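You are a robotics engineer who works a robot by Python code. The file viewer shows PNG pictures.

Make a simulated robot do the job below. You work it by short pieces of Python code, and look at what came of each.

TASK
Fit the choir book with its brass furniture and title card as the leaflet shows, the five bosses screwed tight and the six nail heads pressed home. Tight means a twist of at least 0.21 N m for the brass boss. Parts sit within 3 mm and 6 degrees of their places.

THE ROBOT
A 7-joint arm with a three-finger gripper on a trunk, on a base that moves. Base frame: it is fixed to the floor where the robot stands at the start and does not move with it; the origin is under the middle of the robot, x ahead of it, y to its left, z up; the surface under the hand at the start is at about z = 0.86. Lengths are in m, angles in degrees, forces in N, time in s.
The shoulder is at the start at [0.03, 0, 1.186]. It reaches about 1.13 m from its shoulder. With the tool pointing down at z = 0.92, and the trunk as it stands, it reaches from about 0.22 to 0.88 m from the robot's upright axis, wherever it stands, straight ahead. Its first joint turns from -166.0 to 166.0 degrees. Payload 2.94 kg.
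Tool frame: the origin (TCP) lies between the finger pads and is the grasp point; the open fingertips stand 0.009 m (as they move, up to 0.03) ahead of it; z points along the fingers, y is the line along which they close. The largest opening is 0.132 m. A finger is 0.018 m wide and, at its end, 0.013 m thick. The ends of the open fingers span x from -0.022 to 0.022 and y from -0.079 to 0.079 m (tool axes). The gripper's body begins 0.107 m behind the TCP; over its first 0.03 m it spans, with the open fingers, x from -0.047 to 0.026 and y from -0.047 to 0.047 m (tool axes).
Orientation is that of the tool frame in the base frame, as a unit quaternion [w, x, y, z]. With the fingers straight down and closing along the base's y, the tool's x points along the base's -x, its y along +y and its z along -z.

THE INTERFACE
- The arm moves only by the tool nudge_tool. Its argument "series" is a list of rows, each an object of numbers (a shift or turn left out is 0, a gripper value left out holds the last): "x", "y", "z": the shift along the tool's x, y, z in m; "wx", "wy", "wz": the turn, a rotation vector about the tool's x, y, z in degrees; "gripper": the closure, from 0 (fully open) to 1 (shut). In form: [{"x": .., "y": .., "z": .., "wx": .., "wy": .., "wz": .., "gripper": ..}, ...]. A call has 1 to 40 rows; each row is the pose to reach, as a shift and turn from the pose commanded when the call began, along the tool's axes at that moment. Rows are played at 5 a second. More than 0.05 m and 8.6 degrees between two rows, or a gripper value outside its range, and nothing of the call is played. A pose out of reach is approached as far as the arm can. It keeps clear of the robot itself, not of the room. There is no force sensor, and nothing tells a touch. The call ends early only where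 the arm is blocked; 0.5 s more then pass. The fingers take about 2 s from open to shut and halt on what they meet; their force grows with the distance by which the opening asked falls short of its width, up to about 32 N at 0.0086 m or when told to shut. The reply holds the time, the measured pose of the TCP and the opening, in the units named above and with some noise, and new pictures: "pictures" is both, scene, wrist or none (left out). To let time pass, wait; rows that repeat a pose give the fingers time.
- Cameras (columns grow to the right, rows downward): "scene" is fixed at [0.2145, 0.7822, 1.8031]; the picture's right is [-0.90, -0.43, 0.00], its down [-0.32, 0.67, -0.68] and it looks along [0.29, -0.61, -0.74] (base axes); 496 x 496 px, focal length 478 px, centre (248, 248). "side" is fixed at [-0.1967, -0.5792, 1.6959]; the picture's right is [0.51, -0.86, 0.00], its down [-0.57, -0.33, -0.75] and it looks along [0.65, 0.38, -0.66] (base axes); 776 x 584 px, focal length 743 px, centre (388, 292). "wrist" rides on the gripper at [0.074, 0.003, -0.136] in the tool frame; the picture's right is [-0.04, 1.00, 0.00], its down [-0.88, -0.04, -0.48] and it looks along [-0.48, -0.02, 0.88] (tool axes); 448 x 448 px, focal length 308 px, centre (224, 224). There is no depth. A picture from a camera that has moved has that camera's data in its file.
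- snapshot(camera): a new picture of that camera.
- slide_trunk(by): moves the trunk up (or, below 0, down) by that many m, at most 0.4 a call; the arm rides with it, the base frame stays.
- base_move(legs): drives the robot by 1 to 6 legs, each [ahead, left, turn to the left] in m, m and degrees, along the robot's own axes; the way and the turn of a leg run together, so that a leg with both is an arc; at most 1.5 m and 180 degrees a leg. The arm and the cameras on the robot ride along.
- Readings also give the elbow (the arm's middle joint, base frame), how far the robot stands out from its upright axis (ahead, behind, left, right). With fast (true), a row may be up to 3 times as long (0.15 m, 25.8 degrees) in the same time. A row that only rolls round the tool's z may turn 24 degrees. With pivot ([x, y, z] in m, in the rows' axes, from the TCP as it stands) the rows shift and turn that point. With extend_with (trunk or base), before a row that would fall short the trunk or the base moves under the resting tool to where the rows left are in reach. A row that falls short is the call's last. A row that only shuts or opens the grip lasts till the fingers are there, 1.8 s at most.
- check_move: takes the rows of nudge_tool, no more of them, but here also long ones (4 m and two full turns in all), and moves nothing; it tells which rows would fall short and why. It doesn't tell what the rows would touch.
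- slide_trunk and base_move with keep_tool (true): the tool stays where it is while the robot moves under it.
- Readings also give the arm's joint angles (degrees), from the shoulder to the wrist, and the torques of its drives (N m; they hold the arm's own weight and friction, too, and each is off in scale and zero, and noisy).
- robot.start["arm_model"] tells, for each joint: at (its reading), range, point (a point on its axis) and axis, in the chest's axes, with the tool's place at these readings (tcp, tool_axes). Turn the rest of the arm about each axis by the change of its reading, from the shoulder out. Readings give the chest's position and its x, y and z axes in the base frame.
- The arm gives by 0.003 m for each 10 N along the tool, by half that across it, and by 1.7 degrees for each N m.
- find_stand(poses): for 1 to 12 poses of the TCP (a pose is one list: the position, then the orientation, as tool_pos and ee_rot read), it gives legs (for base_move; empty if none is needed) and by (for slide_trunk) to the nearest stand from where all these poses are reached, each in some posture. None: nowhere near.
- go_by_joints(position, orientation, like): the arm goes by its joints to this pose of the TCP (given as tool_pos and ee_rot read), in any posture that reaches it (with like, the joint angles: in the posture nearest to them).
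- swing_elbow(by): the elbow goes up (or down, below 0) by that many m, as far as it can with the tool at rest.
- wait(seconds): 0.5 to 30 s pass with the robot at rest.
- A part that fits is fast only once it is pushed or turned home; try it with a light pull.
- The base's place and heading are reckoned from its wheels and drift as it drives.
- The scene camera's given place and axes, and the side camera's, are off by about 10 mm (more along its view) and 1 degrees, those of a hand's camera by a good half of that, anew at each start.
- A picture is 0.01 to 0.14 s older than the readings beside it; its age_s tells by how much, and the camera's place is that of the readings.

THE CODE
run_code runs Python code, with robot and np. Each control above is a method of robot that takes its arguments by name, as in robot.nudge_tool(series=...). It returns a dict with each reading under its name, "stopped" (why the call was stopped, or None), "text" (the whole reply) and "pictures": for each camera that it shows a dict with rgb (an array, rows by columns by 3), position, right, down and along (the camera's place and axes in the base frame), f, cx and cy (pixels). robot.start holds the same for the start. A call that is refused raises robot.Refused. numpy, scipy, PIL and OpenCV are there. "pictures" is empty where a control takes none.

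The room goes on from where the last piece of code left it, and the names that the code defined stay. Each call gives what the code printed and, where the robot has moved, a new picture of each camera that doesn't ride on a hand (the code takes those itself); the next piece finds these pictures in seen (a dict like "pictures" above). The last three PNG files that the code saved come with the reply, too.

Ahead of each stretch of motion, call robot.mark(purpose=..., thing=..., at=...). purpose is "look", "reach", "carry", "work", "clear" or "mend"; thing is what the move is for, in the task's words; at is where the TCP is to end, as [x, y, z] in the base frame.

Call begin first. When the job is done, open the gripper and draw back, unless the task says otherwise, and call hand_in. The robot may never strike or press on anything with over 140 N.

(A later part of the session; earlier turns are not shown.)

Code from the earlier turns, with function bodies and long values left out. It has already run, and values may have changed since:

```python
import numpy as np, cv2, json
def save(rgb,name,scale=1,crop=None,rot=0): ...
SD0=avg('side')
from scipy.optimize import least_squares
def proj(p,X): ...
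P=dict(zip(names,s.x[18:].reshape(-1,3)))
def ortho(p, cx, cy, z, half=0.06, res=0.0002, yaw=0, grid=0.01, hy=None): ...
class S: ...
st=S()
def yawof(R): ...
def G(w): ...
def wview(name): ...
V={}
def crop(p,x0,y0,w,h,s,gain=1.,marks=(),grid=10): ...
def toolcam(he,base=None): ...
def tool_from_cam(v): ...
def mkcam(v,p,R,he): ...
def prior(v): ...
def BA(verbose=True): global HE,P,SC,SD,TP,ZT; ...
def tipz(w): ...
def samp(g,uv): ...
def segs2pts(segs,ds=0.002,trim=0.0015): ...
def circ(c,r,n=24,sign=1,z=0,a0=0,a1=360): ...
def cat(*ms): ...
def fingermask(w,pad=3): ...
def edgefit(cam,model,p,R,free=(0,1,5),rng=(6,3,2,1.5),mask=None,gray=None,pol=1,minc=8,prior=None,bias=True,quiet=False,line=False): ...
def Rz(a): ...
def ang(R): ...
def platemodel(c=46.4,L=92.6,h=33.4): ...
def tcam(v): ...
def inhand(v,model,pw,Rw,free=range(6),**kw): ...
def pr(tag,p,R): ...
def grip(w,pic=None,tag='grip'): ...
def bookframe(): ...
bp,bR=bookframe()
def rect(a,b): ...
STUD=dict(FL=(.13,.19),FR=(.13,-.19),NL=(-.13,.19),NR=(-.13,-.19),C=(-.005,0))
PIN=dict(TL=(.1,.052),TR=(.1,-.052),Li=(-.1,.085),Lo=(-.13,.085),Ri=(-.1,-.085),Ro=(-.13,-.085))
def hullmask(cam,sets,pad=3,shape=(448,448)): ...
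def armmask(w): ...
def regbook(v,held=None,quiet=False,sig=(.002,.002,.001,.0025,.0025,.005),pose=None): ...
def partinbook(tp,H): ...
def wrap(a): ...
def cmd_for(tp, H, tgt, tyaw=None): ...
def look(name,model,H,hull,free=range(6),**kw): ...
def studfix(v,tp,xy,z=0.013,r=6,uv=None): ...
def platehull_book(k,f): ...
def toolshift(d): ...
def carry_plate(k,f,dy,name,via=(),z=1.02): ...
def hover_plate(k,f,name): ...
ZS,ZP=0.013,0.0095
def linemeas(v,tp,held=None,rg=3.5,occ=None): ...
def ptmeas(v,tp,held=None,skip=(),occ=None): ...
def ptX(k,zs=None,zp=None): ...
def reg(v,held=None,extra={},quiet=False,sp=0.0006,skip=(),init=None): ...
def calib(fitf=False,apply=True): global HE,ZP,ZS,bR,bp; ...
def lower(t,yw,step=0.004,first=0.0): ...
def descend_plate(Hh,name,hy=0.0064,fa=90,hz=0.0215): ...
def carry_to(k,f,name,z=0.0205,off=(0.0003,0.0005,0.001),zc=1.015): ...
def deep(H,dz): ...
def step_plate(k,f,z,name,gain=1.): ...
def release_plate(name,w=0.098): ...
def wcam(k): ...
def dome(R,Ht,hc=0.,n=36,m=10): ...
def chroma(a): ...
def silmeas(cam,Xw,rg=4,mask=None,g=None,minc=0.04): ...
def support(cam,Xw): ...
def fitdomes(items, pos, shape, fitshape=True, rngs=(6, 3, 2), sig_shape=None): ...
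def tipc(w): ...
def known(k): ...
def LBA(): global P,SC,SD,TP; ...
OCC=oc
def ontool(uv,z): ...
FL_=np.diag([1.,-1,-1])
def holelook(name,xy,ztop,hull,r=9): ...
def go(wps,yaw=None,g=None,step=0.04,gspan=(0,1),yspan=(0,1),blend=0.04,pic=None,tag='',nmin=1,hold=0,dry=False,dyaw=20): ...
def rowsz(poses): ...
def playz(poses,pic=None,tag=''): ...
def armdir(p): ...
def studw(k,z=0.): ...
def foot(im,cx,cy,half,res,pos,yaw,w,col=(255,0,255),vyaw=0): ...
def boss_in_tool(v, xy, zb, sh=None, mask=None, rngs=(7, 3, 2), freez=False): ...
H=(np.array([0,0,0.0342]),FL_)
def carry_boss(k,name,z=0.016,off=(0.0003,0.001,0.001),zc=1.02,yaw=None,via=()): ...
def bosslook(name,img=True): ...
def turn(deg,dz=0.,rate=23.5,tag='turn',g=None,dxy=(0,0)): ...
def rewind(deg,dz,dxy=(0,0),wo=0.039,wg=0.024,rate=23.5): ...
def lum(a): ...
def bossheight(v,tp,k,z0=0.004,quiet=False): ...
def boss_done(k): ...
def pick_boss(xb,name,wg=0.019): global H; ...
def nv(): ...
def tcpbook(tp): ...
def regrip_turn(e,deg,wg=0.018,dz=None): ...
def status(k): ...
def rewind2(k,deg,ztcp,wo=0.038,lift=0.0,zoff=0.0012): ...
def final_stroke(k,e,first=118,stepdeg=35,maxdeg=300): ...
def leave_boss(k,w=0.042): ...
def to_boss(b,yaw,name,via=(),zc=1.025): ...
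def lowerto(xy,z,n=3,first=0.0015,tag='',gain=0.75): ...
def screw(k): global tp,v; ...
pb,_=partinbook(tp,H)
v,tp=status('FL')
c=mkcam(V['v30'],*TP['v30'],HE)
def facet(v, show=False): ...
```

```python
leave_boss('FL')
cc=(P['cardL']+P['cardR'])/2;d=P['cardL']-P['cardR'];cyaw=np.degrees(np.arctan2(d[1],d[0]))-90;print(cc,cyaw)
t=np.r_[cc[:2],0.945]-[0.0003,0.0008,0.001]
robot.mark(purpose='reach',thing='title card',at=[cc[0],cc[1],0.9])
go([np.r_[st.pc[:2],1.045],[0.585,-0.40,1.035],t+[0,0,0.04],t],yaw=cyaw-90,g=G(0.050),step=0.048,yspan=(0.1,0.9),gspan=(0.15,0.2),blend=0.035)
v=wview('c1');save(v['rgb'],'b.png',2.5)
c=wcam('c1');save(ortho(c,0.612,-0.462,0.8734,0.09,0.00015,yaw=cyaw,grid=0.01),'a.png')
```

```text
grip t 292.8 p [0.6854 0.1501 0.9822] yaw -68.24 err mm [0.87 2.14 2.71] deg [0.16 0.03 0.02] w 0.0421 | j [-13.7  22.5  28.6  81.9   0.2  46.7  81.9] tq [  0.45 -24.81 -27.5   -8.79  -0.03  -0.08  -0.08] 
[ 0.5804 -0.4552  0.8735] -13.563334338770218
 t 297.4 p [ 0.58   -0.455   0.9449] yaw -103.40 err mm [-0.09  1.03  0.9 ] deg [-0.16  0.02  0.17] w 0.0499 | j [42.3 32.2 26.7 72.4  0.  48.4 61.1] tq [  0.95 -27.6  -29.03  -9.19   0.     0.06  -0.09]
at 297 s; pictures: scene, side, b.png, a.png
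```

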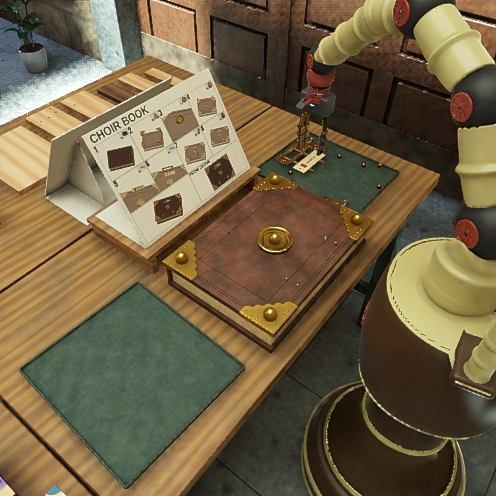

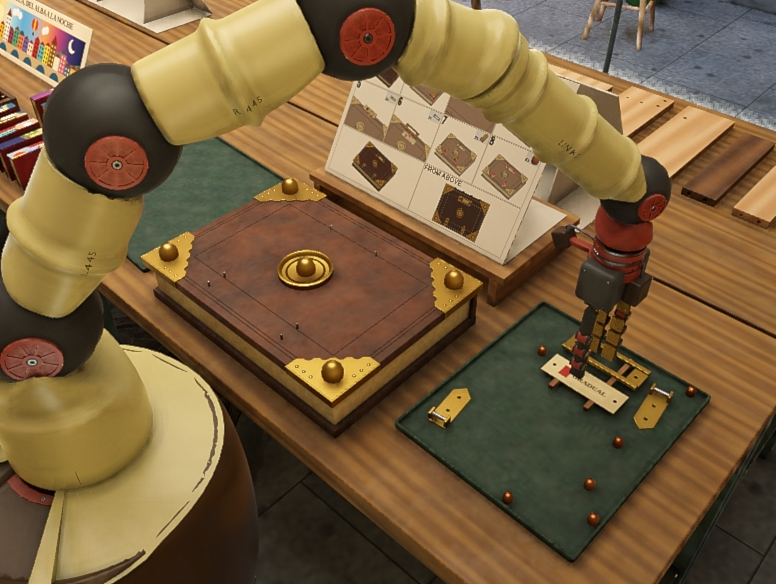

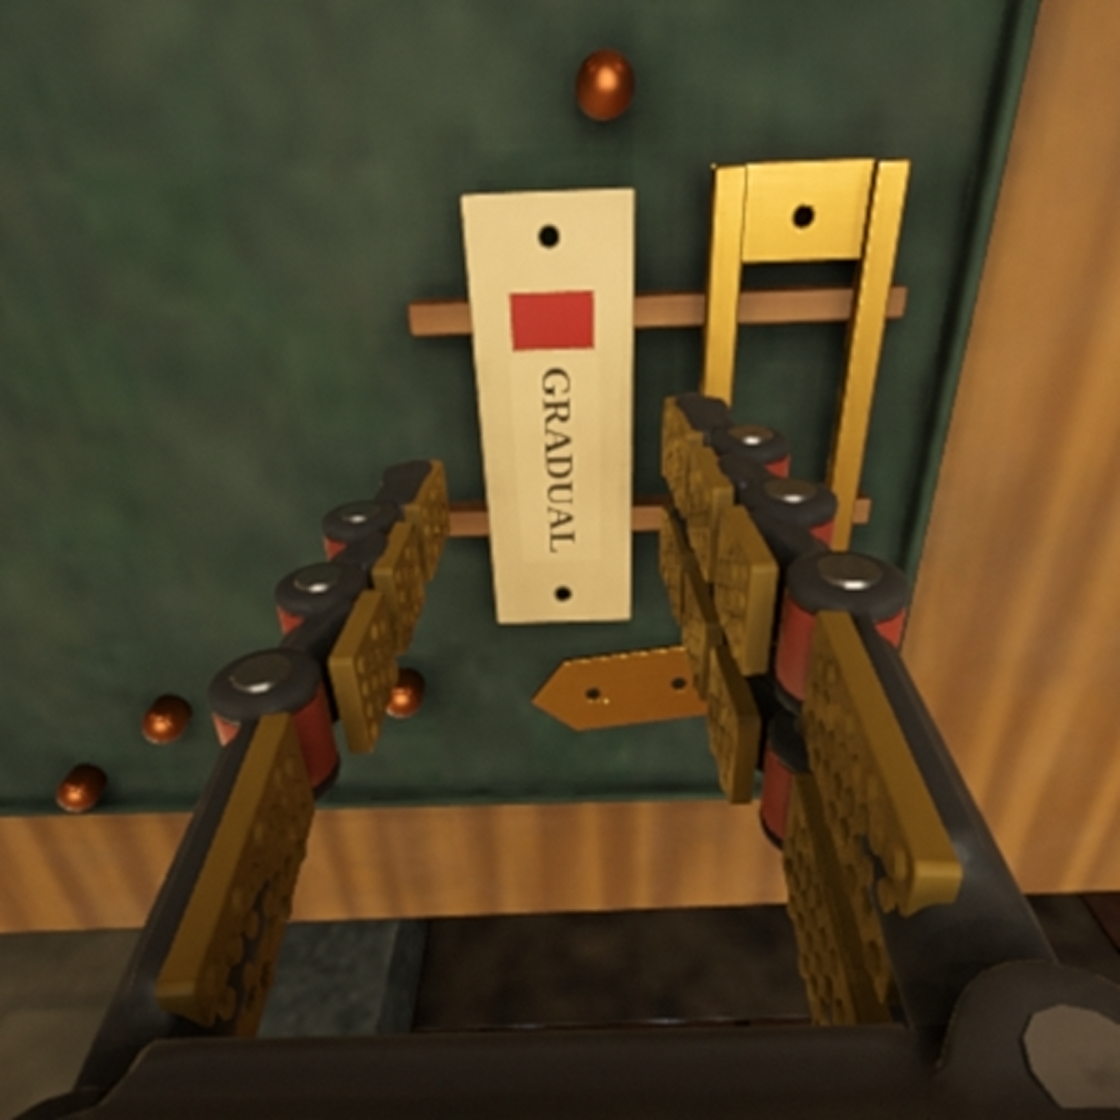

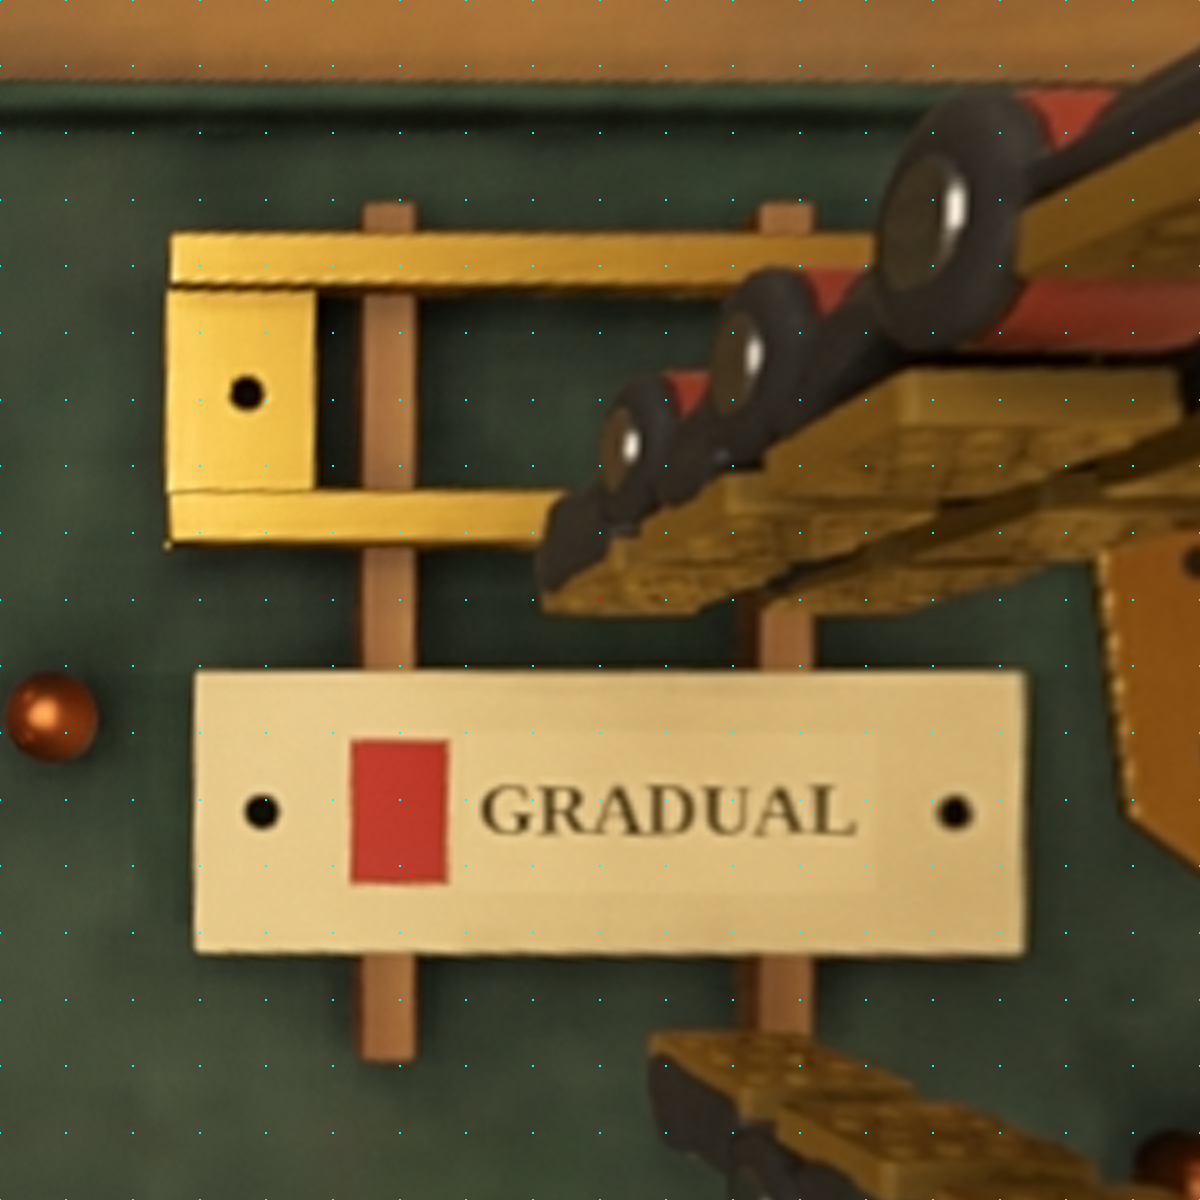

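```python
MC=cat(segs2pts(rect(.021,.062)),circ((0,.052),.0026,20,-1),circ((0,-.052),.0026,20,-1))
CH=np.array([[a*.021,b*.062,z] for a in(-1,1) for b in(-1,1) for z in(0,-.002)])
HC=inhand(v,MC,cc,Rz(cyaw));pr('tool',*HC);p_,R_=prior(v);print('card world',p_+R_@HC[0])
TGT=np.array([-0.003,0.0008,0.0267])
go([toolshift(HC[0]-TGT)],yaw=st.yaw-wrap(ang(HC[1])-90),g=G(0.049),step=0.02)
v=wview('c2');H=edgefit(tcam(v),MC,TGT,Rz(90)@FL_,free=range(6),rng=(8,4,2,1.5),mask=fingermask(v['w']));pr('tool',*H)
save(crop(v,100,50,260,260,4,1.2,st.dbg),'a.png')
```

```text
fit n 206 / 206 med 0.09 bias 0.26 d mm [-0.5   0.41  0.45] deg [-0.1  -0.26  0.11]
tool [-0.88  0.13 72.19] tilt [ 0.14 -0.12] ang 90.25
card world [ 0.5807 -0.4558  0.873 ]
 t 298.4 p [ 0.5805 -0.4548  0.9001] yaw -103.97 err mm [ 0.56 -0.98  1.59] deg [ 0.27  0.21 -0.16] w 0.0499 | j [42.3 35.5 28.1 71.3  0.  45.  61.6] tq [  1.04 -28.17 -28.54  -8.58   0.01  -0.05  -0.1 ] 
 fit n 206 / 206 med 0.09 bias 0.21 d mm [ 1.57 -0.95  0.19] deg [-0.11 -0.26 -0.29]
tool [-1.43 -0.15 26.89] tilt [ 0.26 -0.11] ang 89.71
at 298 s; pictures: scene, side, a.png
```

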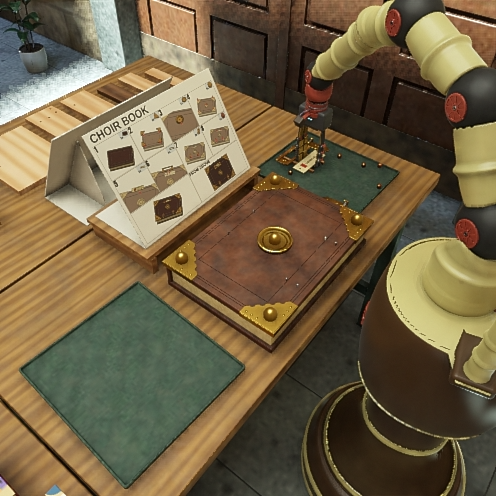

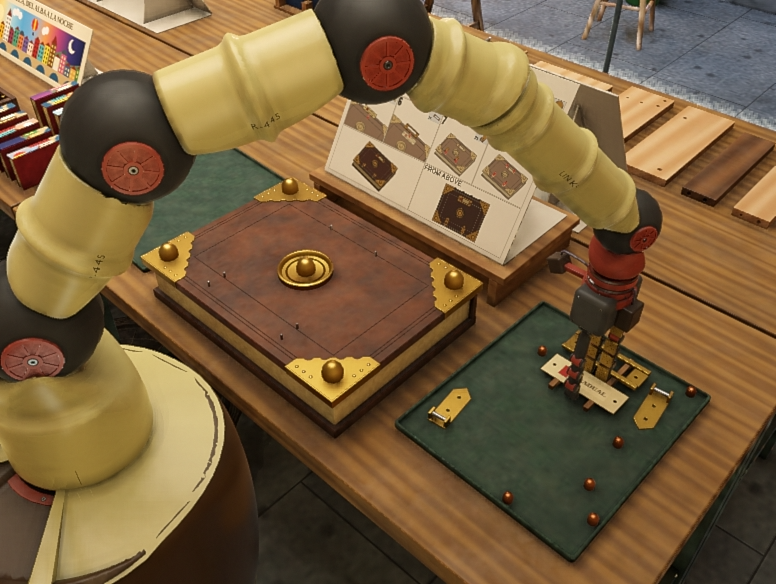

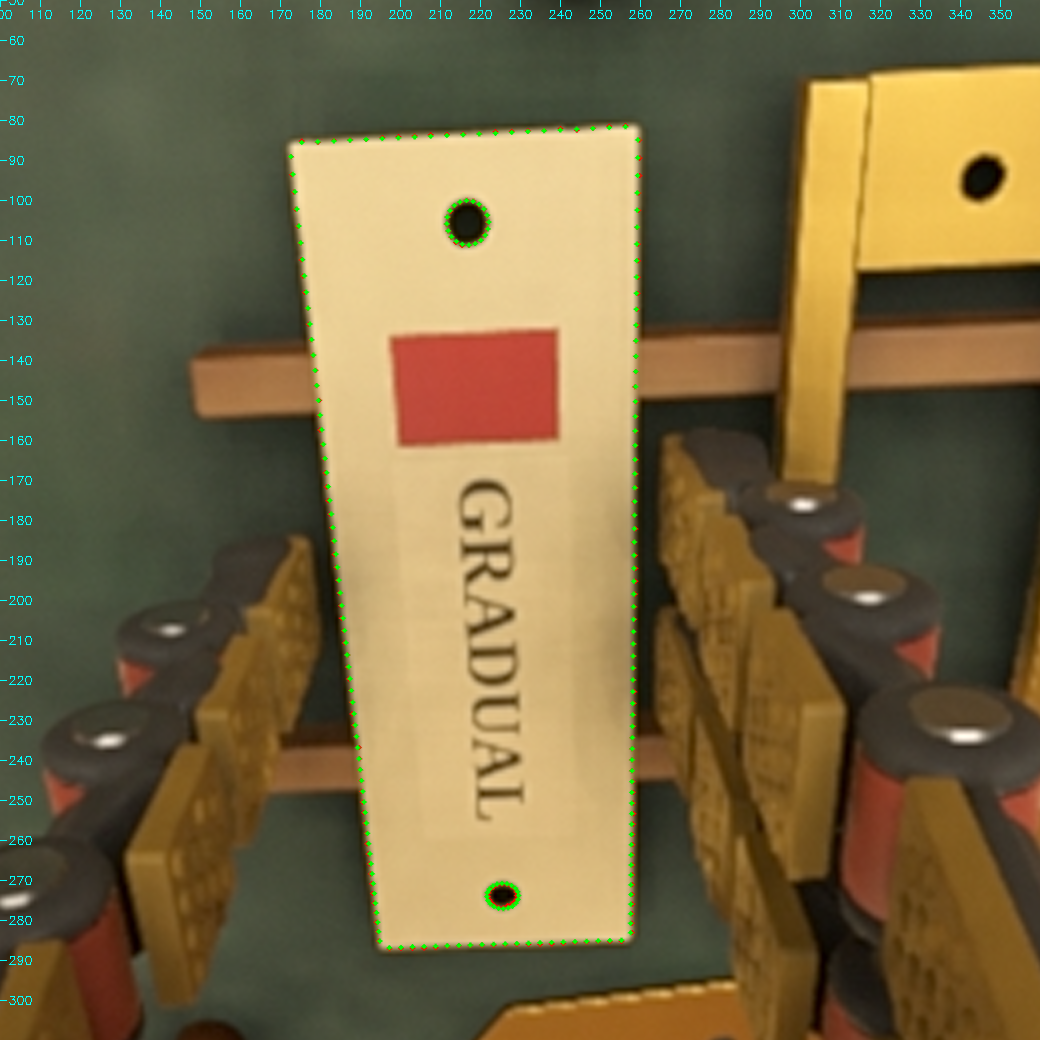

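```python
grip(0.0385)
v=wview('c3');H=edgefit(tcam(v),MC,*H,free=range(6),mask=fingermask(v['w']));pr('tool',*H)
save(crop(v,100,50,260,260,4,1.2),'a.png')
```

```text
grip t 299.5 p [ 0.5808 -0.4544  0.9002] yaw -103.97 err mm [ 0.86 -0.58  1.69] deg [ 0.2   0.3  -0.16] w 0.0416 | j [42.2 35.7 28.  71.1  0.  45.3 61.7] tq [  0.41 -27.69 -29.07  -8.92  -0.04   0.12   0.  ] 
 fit n 155 / 206 med 0.09 bias 0.22 d mm [-0.97 -0.2   0.11] deg [-0.09  0.02  0.33]
tool [-2.4  -0.34 27.  ] tilt [ 0.24 -0.2 ] ang 90.04
at 300 s; pictures: scene, side, a.png
```

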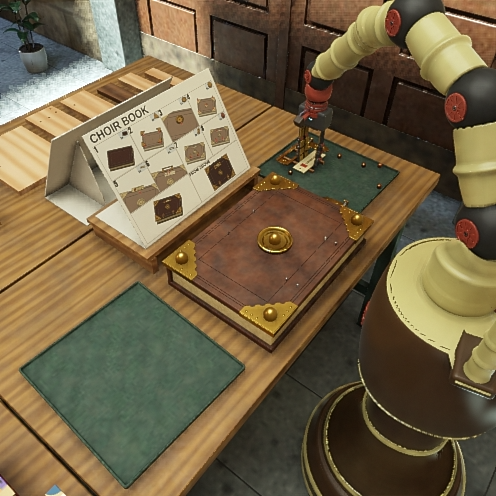

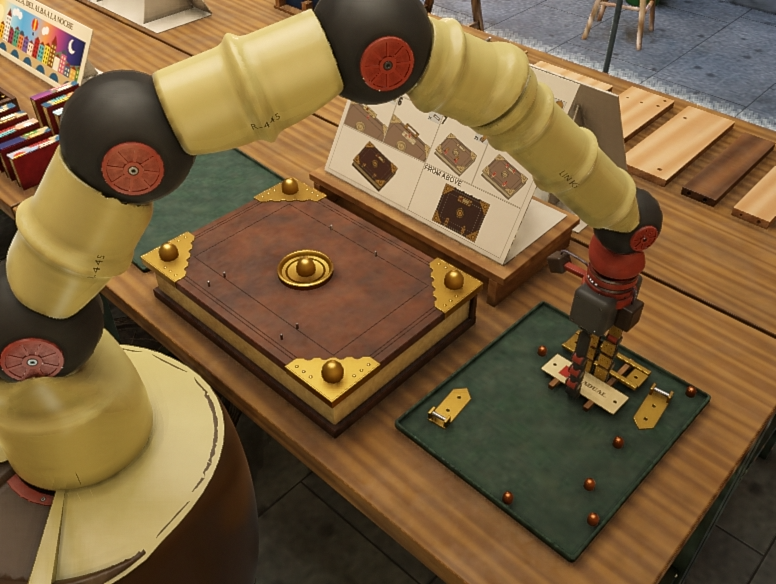

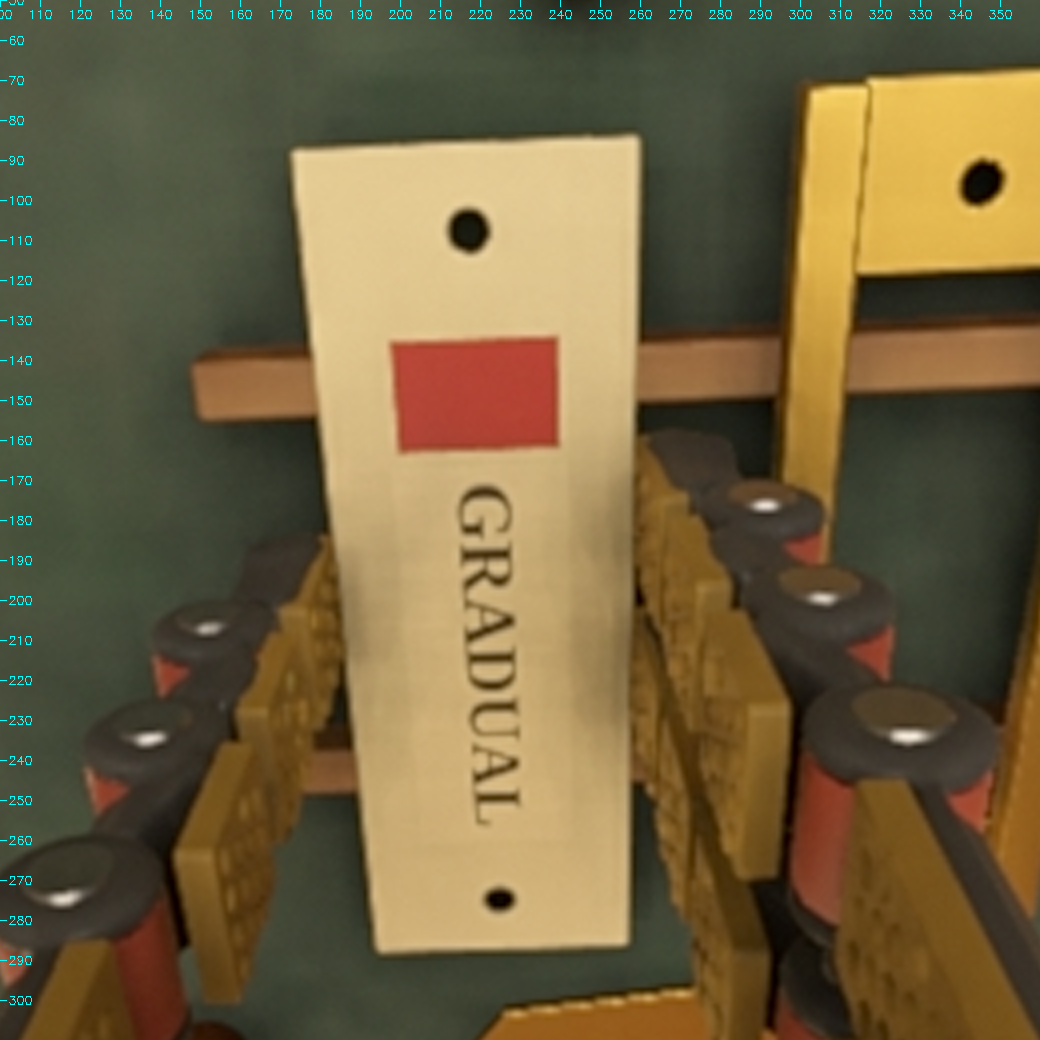

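```python
def carry_flat(thing,xy,yaw,z,model,hull,pins,name,off=(0.0005,0.0008,0.0012),zc=1.025,via=(),yspan=(.12,.9),**kw):
    t,yw=cmd_for((st.pc+off,st.Rc),H,[*xy,z],yaw)
    robot.mark(purpose='carry',thing=thing,at=[float(t[0]),float(t[1]),float(bp[2]+0.033)])
    go([np.r_[st.pc[:2],zc+0.008]]+list(via)+[np.r_[t[:2],zc],t],yaw=yw,step=0.042,blend=0.03,yspan=yspan)
    return flatlook(name,model,hull,pins,**kw)
def flatlook(name,model,hull,pins,refit=True,holes=None,extra={},**kw):
    v=wview(name) if isinstance(name,str) else name;H2=H
    if refit: H2=edgefit(tcam(v),model,*H,free=range(6),mask=fingermask(v['w']),rng=(4,2,1.5),prior=np.array([.002,.002,.0003,.01,.01,.03]),**kw);pr('tool',*H2)
    tp2=reg(v,hull@H2[1].T+H2[0],extra);pr('in book',*partinbook(tp2,H2));c=mkcam(v,*tp2,HE);ims=[]
    pb,Rb_=partinbook(tp2,H2)
    for k,hx in pins.items():
        u=proj(toolcam(HE),H2[0]+H2[1]@np.r_[hx,0]);us=proj(c,bp+bR@[*PIN[k],ZP]);print('  ',k,'hole px',u,'pin px',us,'hole-pin mm',np.round((pb+Rb_@np.r_[hx,0]-[*PIN[k],ZP])*1000,2))
        ims.append(crop(v,int(u[0])-16,int(u[1])-16,32,32,10.5,1.3,[u,(*us,(255,0,0))]))
    save(np.hstack([crop(v,0,0,448,448,1.5,1,st.dbg,grid=0),np.vstack(ims)]),'b.png')
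    return v,H2,tp2
TP_=dict(TL=(0,.052),TR=(0,-.052))
v,H,tp=carry_flat('title card',(0.1,0),0,0.0145,MC,CH,TP_,'c4')
```

```text
t 303.6 p [ 0.6168 -0.0271  0.983 ] yaw -102.43 err mm [ 0.73  2.87 -0.31] deg [-0.16  0.02 -0.22] w 0.0416 | j [ 3.  11.1 33.5 94.3 -0.2 40.8 99.6] tq [  1.29 -20.12 -26.28  -8.53   0.04   0.12  -0.1 ] 
 fit n 155 / 206 med 0.11 bias 0.13 d mm [ 0.   -0.01 -0.01] deg [ 0.04 -0.   -0.  ]
tool [-2.4  -0.35 26.99] tilt [ 0.24 -0.16] ang 90.04
 reg c4 n 138 med 0.20 {} -prior [-0.05 -0.31  0.41] [-0.04  0.02 -0.03] sd [0.13 0.46 0.3 ] -cmd [1.26 2.19 0.57]
in book [100.46   1.42  13.89] tilt [-0.27  0.44] ang -0.22
   TL hole px [217.2082 107.7734] pin px [216.2148 109.6078] hole-pin mm [0.66 1.42 3.93]
   TR hole px [224.9739 275.1104] pin px [224.6493 272.4078] hole-pin mm [0.26 1.42 4.73]
at 304 s; pictures: scene, side, b.png
```

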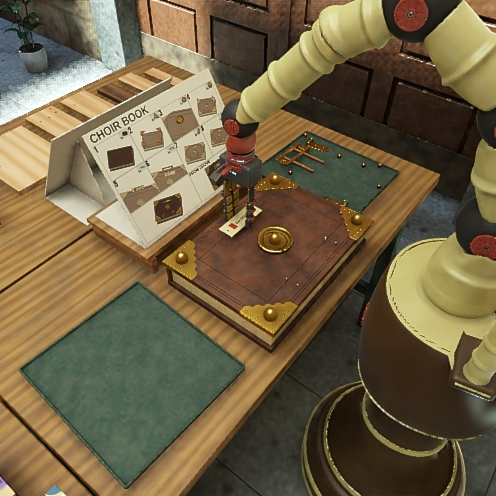

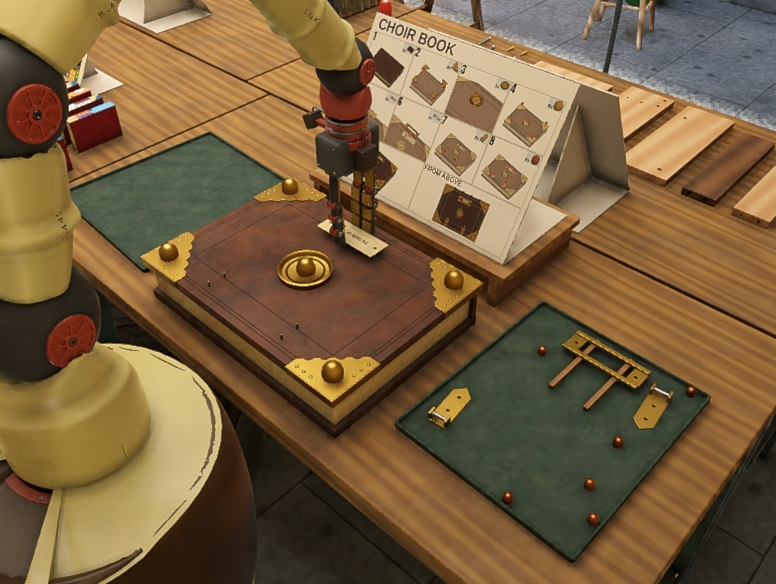

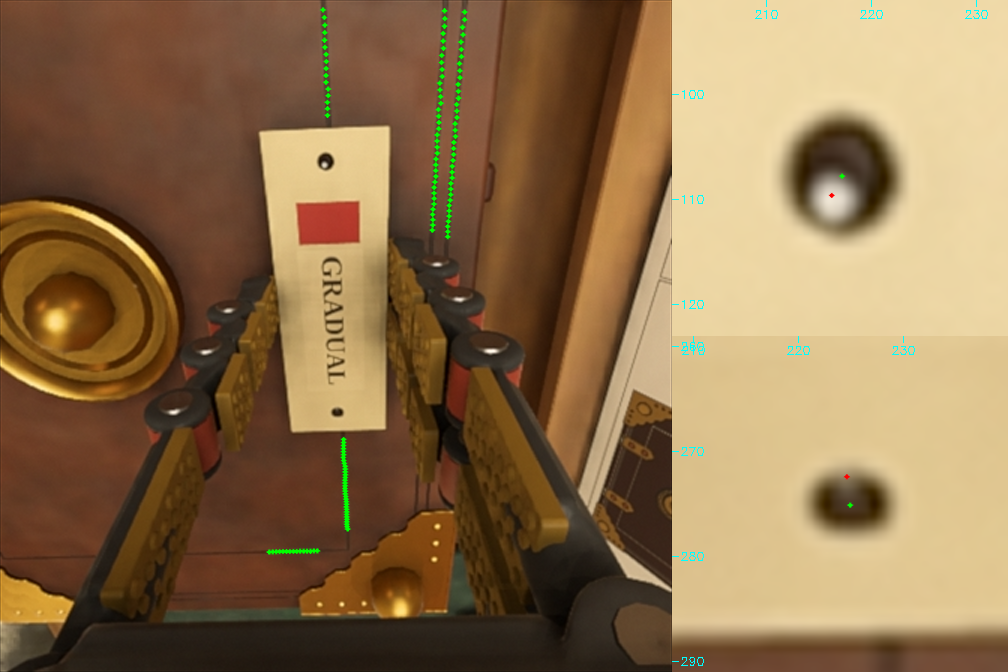

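```python
def nudge_to(xy,yaw,z,gain=0.85):
    t,yw=cmd_for(tp,H,[*xy,z],yaw);t[:2]=st.pc[:2]+gain*(t[:2]-st.pc[:2]);print('d',np.round((t-st.pc)*1000,2),'dyaw %.2f'%(yw-st.yaw))
    go([t],yaw=yw,step=0.003)
v,H,tp=flatlook(v,MC,CH,TP_,refit=False,extra=dict(pTL=np.array([216.3,109.9])))
nudge_to((0.1,0),0,0.0128)
v,H,tp=flatlook('c5',MC,CH,TP_,refit=False)
```

```text
reg c4 n 138 med 0.20 {'pTL': [-0.0, -0.0]} -prior [-0.03 -0.17  0.48] [-0.05  0.02 -0.03] sd [0.1  0.19 0.25] -cmd [1.28 2.32 0.64]
in book [100.45   1.55  13.96] tilt [-0.27  0.45] ang -0.21
   TL hole px [217.2082 107.7734] pin px [216.2624 109.8572] hole-pin mm [0.64 1.55 3.99]
   TR hole px [224.9739 275.1104] pin px [224.6692 272.495 ] hole-pin mm [0.25 1.55 4.8 ]
d [-0.66 -1.2  -1.16] dyaw 0.21
 t 304.5 p [ 0.6155 -0.0295  0.9839] yaw -101.77 err mm [0.09 1.67 1.75] deg [-0.06  0.25  0.23] w 0.0416 | j [ 3.1 11.1 33.5 94.5 -0.2 40.8 99. ] tq [  0.66 -20.05 -26.16  -8.47  -0.05   0.08   0.01] 
 reg c5 n 137 med 0.20 {} -prior [ 0.78  0.11 -0.11] [ 0.03 -0.03 -0.07] sd [0.13 0.46 0.28] -cmd [0.89 1.74 1.47]
in book [99.74 -0.39 13.63] tilt [-0.09  0.38] ang 0.31
   TL hole px [217.2082 107.7734] pin px [218.3923 105.8302] hole-pin mm [-0.54 -0.39  3.72]
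   TR hole px [224.9739 275.1104] pin px [224.9234 270.533 ] hole-pin mm [ 0.02 -0.39  4.41]
at 305 s; pictures: scene, side, b.png
```

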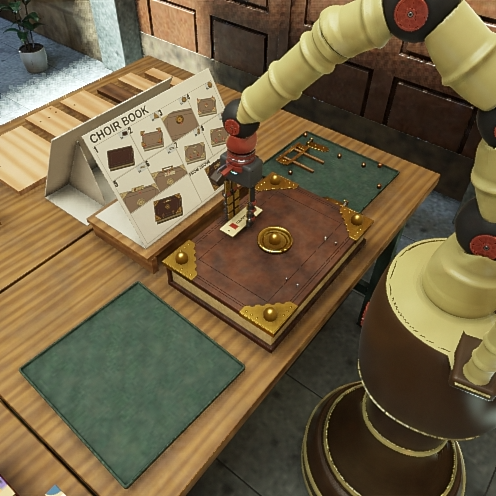

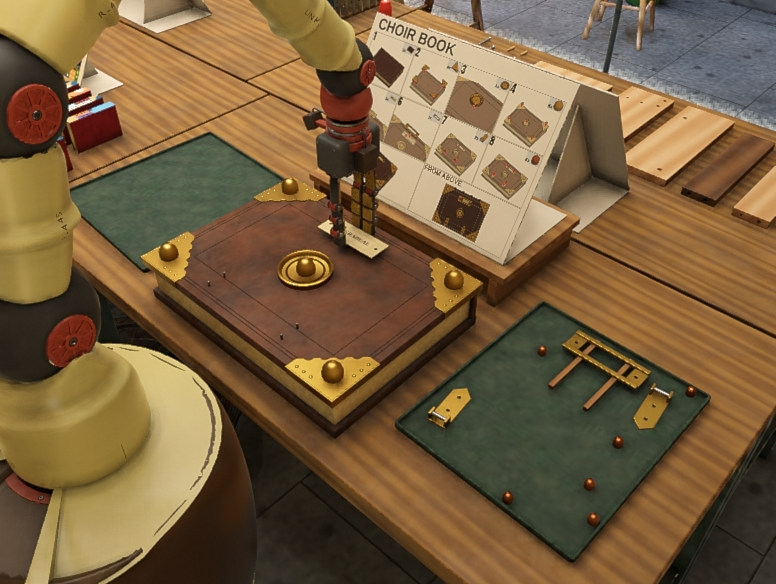

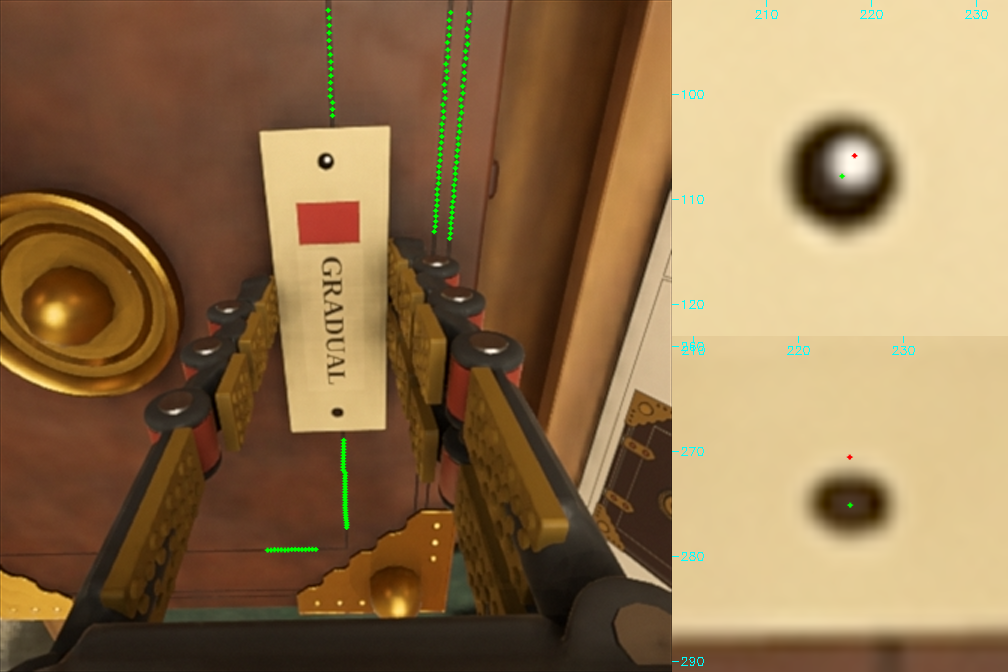

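```python
t,yw=cmd_for(tp,H,[0.1,-0.0003,0.0062],0.15);t[:2]=st.pc[:2]+0.7*(t[:2]-st.pc[:2]);print((t-st.pc)*1000)
go([t],yaw=yw,step=0.0025)
v,H2,tp=flatlook('c6',(MC[0][:-40],MC[1][:-40]),CH,TP_,bias=False)
```

```text
[ 0.1899  0.0206 -7.4293]
 t 305.5 p [ 0.6166 -0.0295  0.9759] yaw -101.93 err mm [1.   1.65 1.18] deg [-0.05  0.25  0.23] w 0.0416 | j [ 3.2 11.7 33.8 94.2 -0.2 40.2 98.9] tq [  0.28 -20.69 -26.44  -8.56  -0.09  -0.13  -0.05] 
 fit n 115 / 166 med 0.10 bias 0.00 d mm [ 0.09  0.   -0.32] deg [ 0.03 -0.    0.01]
tool [-2.31 -0.35 26.67] tilt [ 0.25 -0.13] ang 90.05
 reg c6 n 136 med 0.20 {} -prior [-0.41 -0.07  0.03] [-0.03  0.02 -0.  ] sd [0.12 0.46 0.28] -cmd [1.41 1.04 1.78]
in book [100.55  -0.82   6.83] tilt [0.01 0.4 ] ang 0.23
   TL hole px [217.2099 107.6741] pin px [216.3008 106.8688] hole-pin mm [ 0.34 -0.82 -3.09]
   TR hole px [224.9572 275.3077] pin px [223.7423 276.6297] hole-pin mm [ 0.76 -0.81 -2.38]
at 305 s; pictures: scene, side, b.png
```

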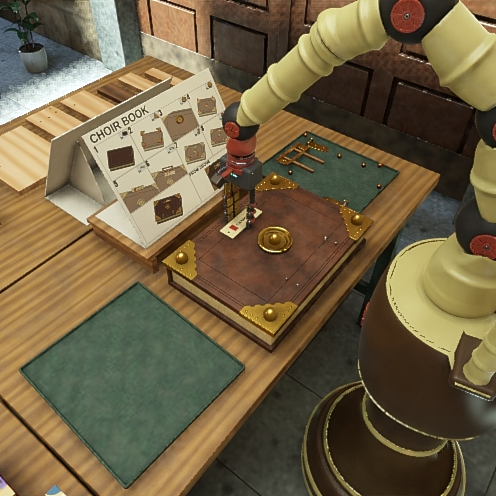

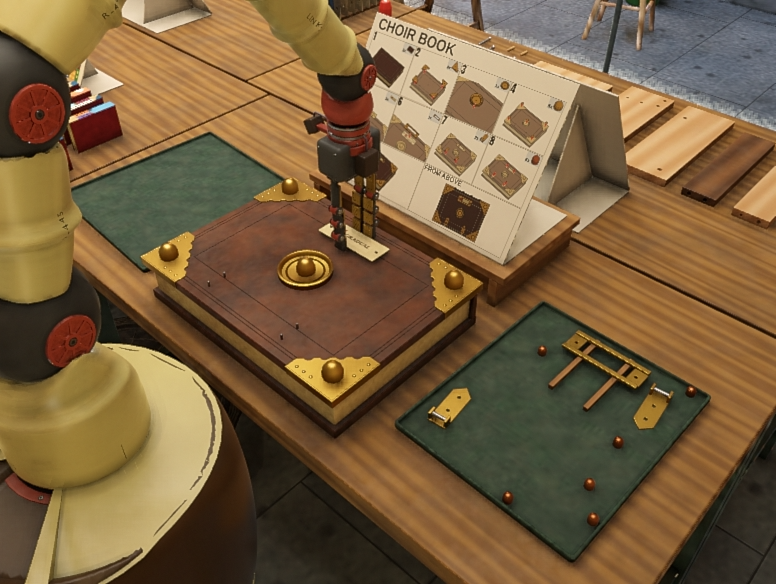

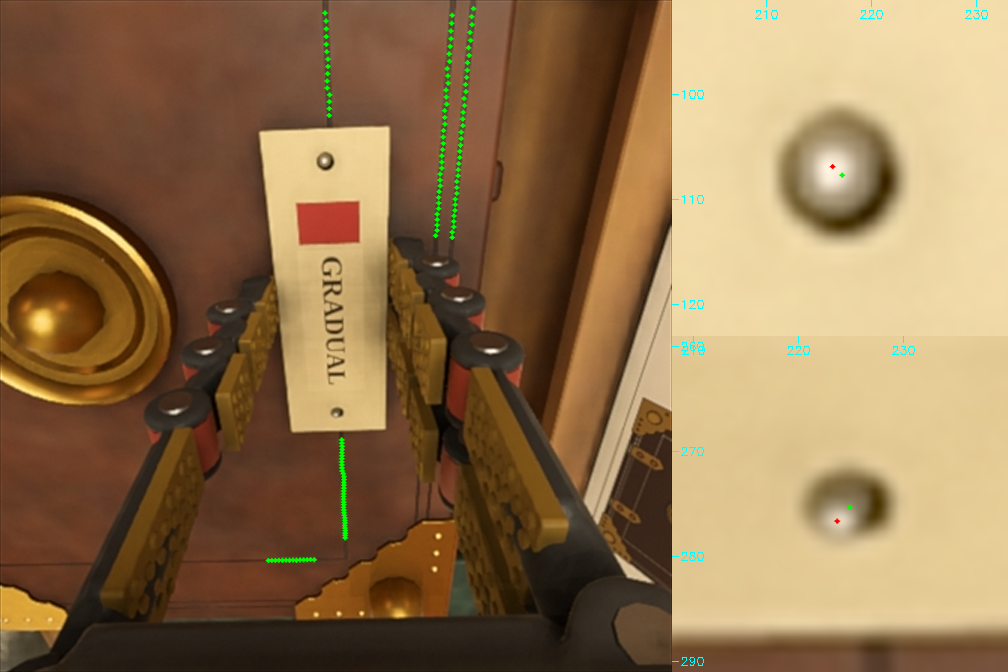

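```python
robot.mark(purpose='clear',thing='title card',at=st.p.tolist())
grip(0.055)
v=wview('c7');H2=edgefit(tcam(v),(MC[0][:-40],MC[1][:-40]),H2[0]+[0,0,.004],H2[1],free=range(6),mask=fingermask(v['w']),bias=False)
tp=reg(v,CH@H2[1].T+H2[0]);pb,Rb_=partinbook(tp,H2);pr('card in book',pb,Rb_);save(crop(v,100,50,260,260,3,1.2),'c.png')
assert pb[2]<0.003 and np.abs(Rb_[:2,2]).max()<0.03
OCC.append(CH*[1.15,1.05,1]+[.1,0,.002])
fc=(P['frL']+P['frR'])/2;d=P['frL']-P['frR'];fyaw=np.degrees(np.arctan2(d[1],d[0]))-90;print(fc,fyaw)
t=np.r_[fc[:2],0.945]-[0.0003,0.0008,0.001]
robot.mark(purpose='reach',thing='frame',at=[fc[0],fc[1],0.9])
go([np.r_[st.pc[:2],1.035],[0.635,-0.42,1.03],t+[0,0,0.04],t],yaw=fyaw-90,step=0.048,yspan=(0.1,0.9),blend=0.035)
v=wview('f1');save(v['rgb'],'b.png',2.5)
c=wcam('f1');save(ortho(c,fc[0],fc[1],0.8732,0.08,0.00015,yaw=fyaw,grid=0.01),'a.png')
```

```text
grip t 306.4 p [ 0.6161 -0.0295  0.9758] yaw -102.02 err mm [0.5  1.65 1.08] deg [-0.11 -0.23  0.14] w 0.0552 | j [ 3.3 11.4 34.  94.5  0.1 39.6 98.6] tq [  1.11 -20.49 -25.79  -8.14   0.     0.05  -0.02] 
 fit n 166 / 166 med 0.10 bias 0.00 d mm [0.13 0.1  1.77] deg [ 0.25 -0.09  0.31]
 reg c7 n 136 med 0.19 {} -prior [-0.15 -0.13  0.23] [-0.02  0.01  0.01] sd [0.12 0.46 0.27] -cmd [0.86 0.81 1.27]
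card in book [100.41  -0.97   0.55] tilt [-0.2   0.35] ang -0.08
[ 0.6421 -0.4678  0.8732] -13.548034694750342
 t 310.2 p [ 0.6417 -0.4677  0.9461] yaw -103.49 err mm [-0.09  0.85  2.1 ] deg [0.09 0.07 0.06] w 0.0552 | j [39.8 40.6 22.5 62.2  0.1 54.6 63.6] tq [  0.88 -29.71 -30.24  -9.66  -0.01   0.09  -0.01]
at 310 s; pictures: scene, side, c.png, b.png, a.png
```

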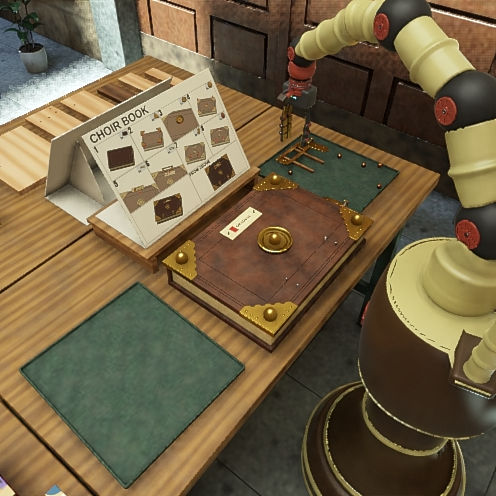

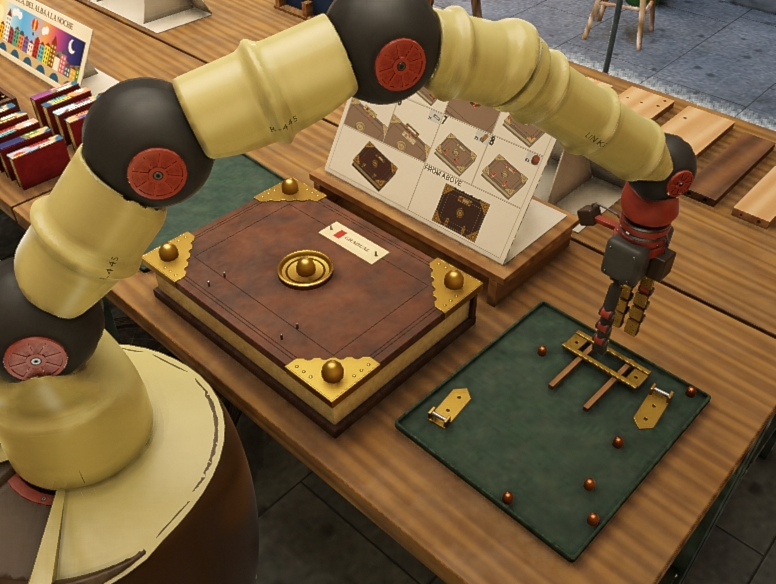

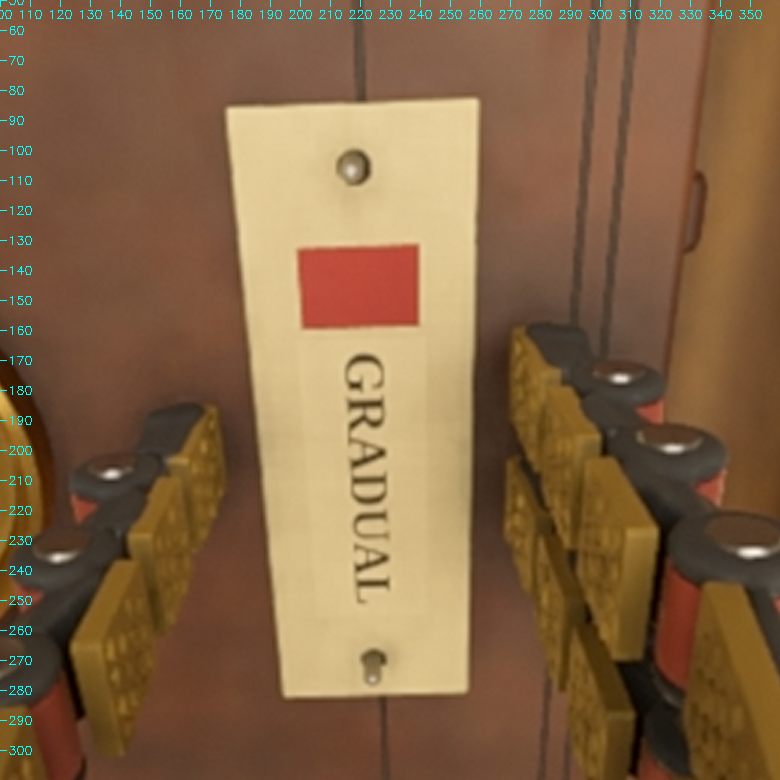

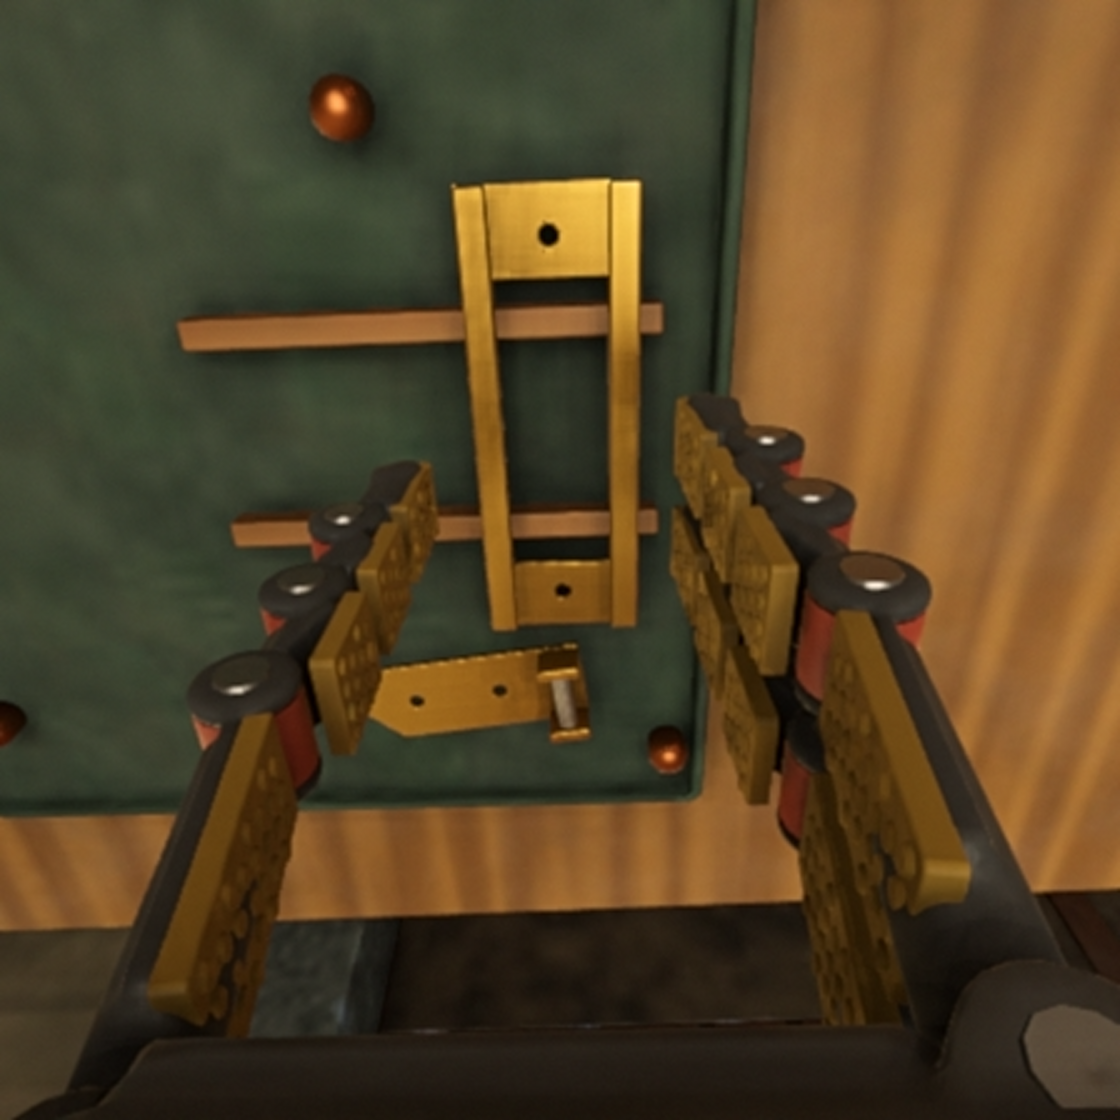

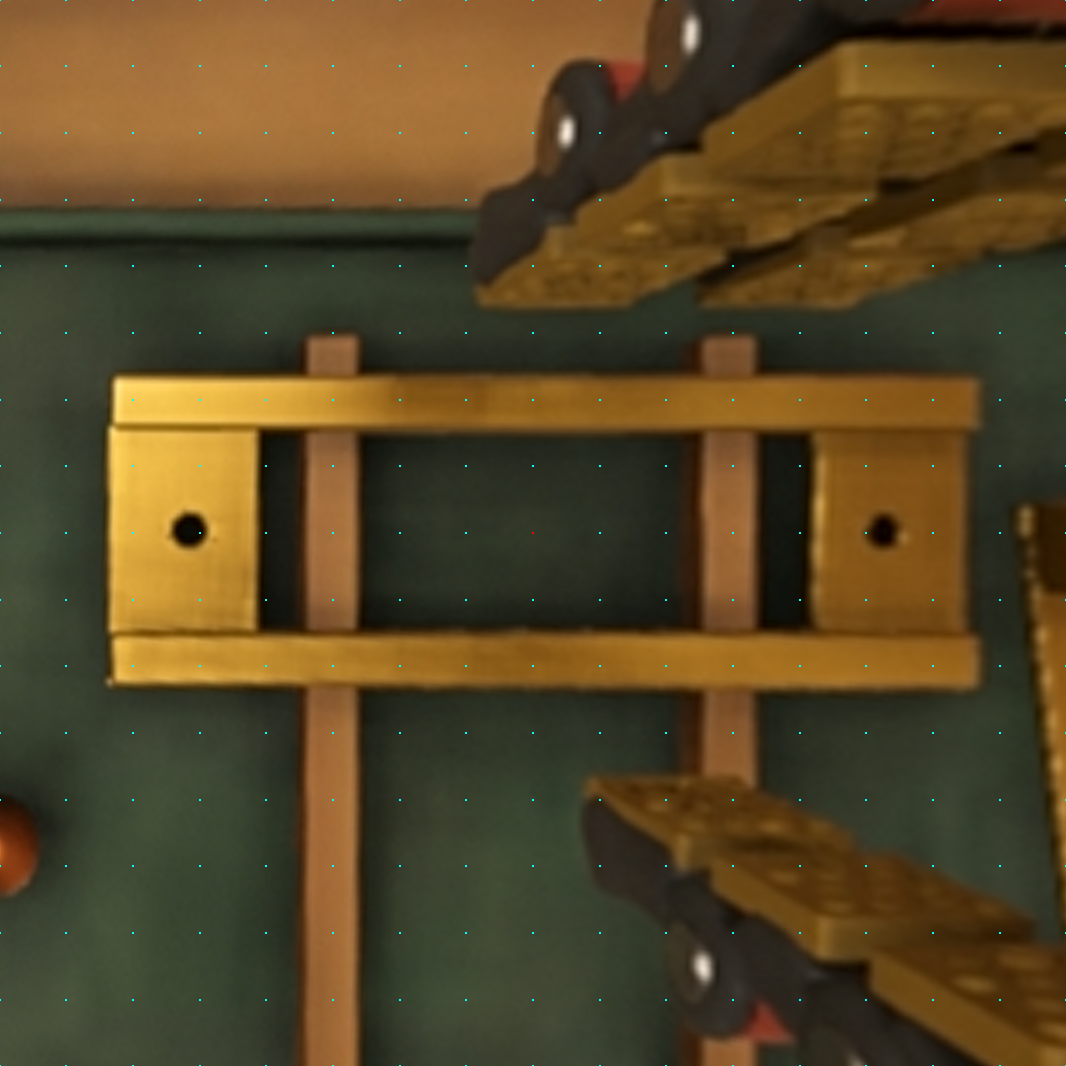

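```python
zr=0.0028
sg=[((.023,-.064,zr),(.023,.064,zr)),((-.023,.064,zr),(-.023,-.064,zr)),((.015,.040,zr),(.015,-.040,zr)),((-.015,-.040,zr),(-.015,.040,zr)),
    ((.014,.064,0),(-.014,.064,0)),((-.014,-.064,0),(.014,-.064,0)),((-.014,.0415,0),(.014,.0415,0))]
MF=cat(segs2pts(sg),circ((0,.052),.0026,20,-1),circ((0,-.052),.0026,20,-1))
FH=np.array([[a*.023,b*.064,z] for a in(-1,1) for b in(-1,1) for z in(.003,-.002)])
HF=inhand(v,MF,fc,Rz(fyaw));pr('tool',*HF);p_,R_=prior(v);print('frame world',p_+R_@HF[0])
TGT=np.array([0,0.0,0.0282])
go([toolshift(HF[0]-TGT)],yaw=st.yaw-wrap(ang(HF[1])-90),step=0.02)
v=wview('f2');H=edgefit(tcam(v),MF,TGT,Rz(90)@FL_,free=range(6),rng=(6,4,2,1.5),mask=fingermask(v['w']));pr('tool',*H)
save(crop(v,100,50,260,260,4,1.2,st.dbg),'a.png')
e=H[0]-TGT;assert np.abs(e[:2]).max()<0.003 and abs(e[2])<0.0013,e
grip(0.041)
v=wview('f3');H=edgefit(tcam(v),MF,*H,free=range(6),mask=fingermask(v['w']));pr('tool',*H)
save(crop(v,100,50,260,260,4,1.2),'c.png')
```

```text
fit n 290 / 290 med 0.21 bias -0.12 d mm [-0.42  0.25  0.84] deg [ 0.04 -1.56  0.17]
tool [-0.71  0.   74.79] tilt [ 1.6  -0.07] ang 90.21
frame world [ 0.6422 -0.4682  0.8724]
 t 311.3 p [ 0.6424 -0.4686  0.8993] yaw -103.49 err mm [0.78 0.64 1.89] deg [0.18 0.14 0.27] w 0.0552 | j [39.9 43.9 23.7 61.1  0.1 51.2 63.6] tq [  1.22 -30.86 -29.97  -9.3    0.04  -0.06  -0.08] 
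 fit n 280 / 290 med 0.24 bias -0.25 d mm [-0.01 -0.91 -0.94] deg [ 0.1  -1.57  0.18]
tool [-0.01 -0.91 27.26] tilt [1.57 0.1 ] ang 90.19
grip t 312.4 p [ 0.6414 -0.4677  0.9001] yaw -103.56 err mm [-0.22  1.54  2.69] deg [-0.07  0.09  0.2 ] w 0.0457 | j [39.9 43.6 23.9 61.4 -0.1 50.7 63.7] tq [  1.1  -29.63 -29.96  -9.36   0.01   0.25  -0.11] 
 fit n 233 / 290 med 0.22 bias -0.00 d mm [0.55 0.37 0.29] deg [-4.96 -0.26 -0.13]
tool [ 0.54 -0.54 27.55] tilt [ 1.82 -4.86] ang 90.05
at 312 s; pictures: scene, side, a.png, c.png
```

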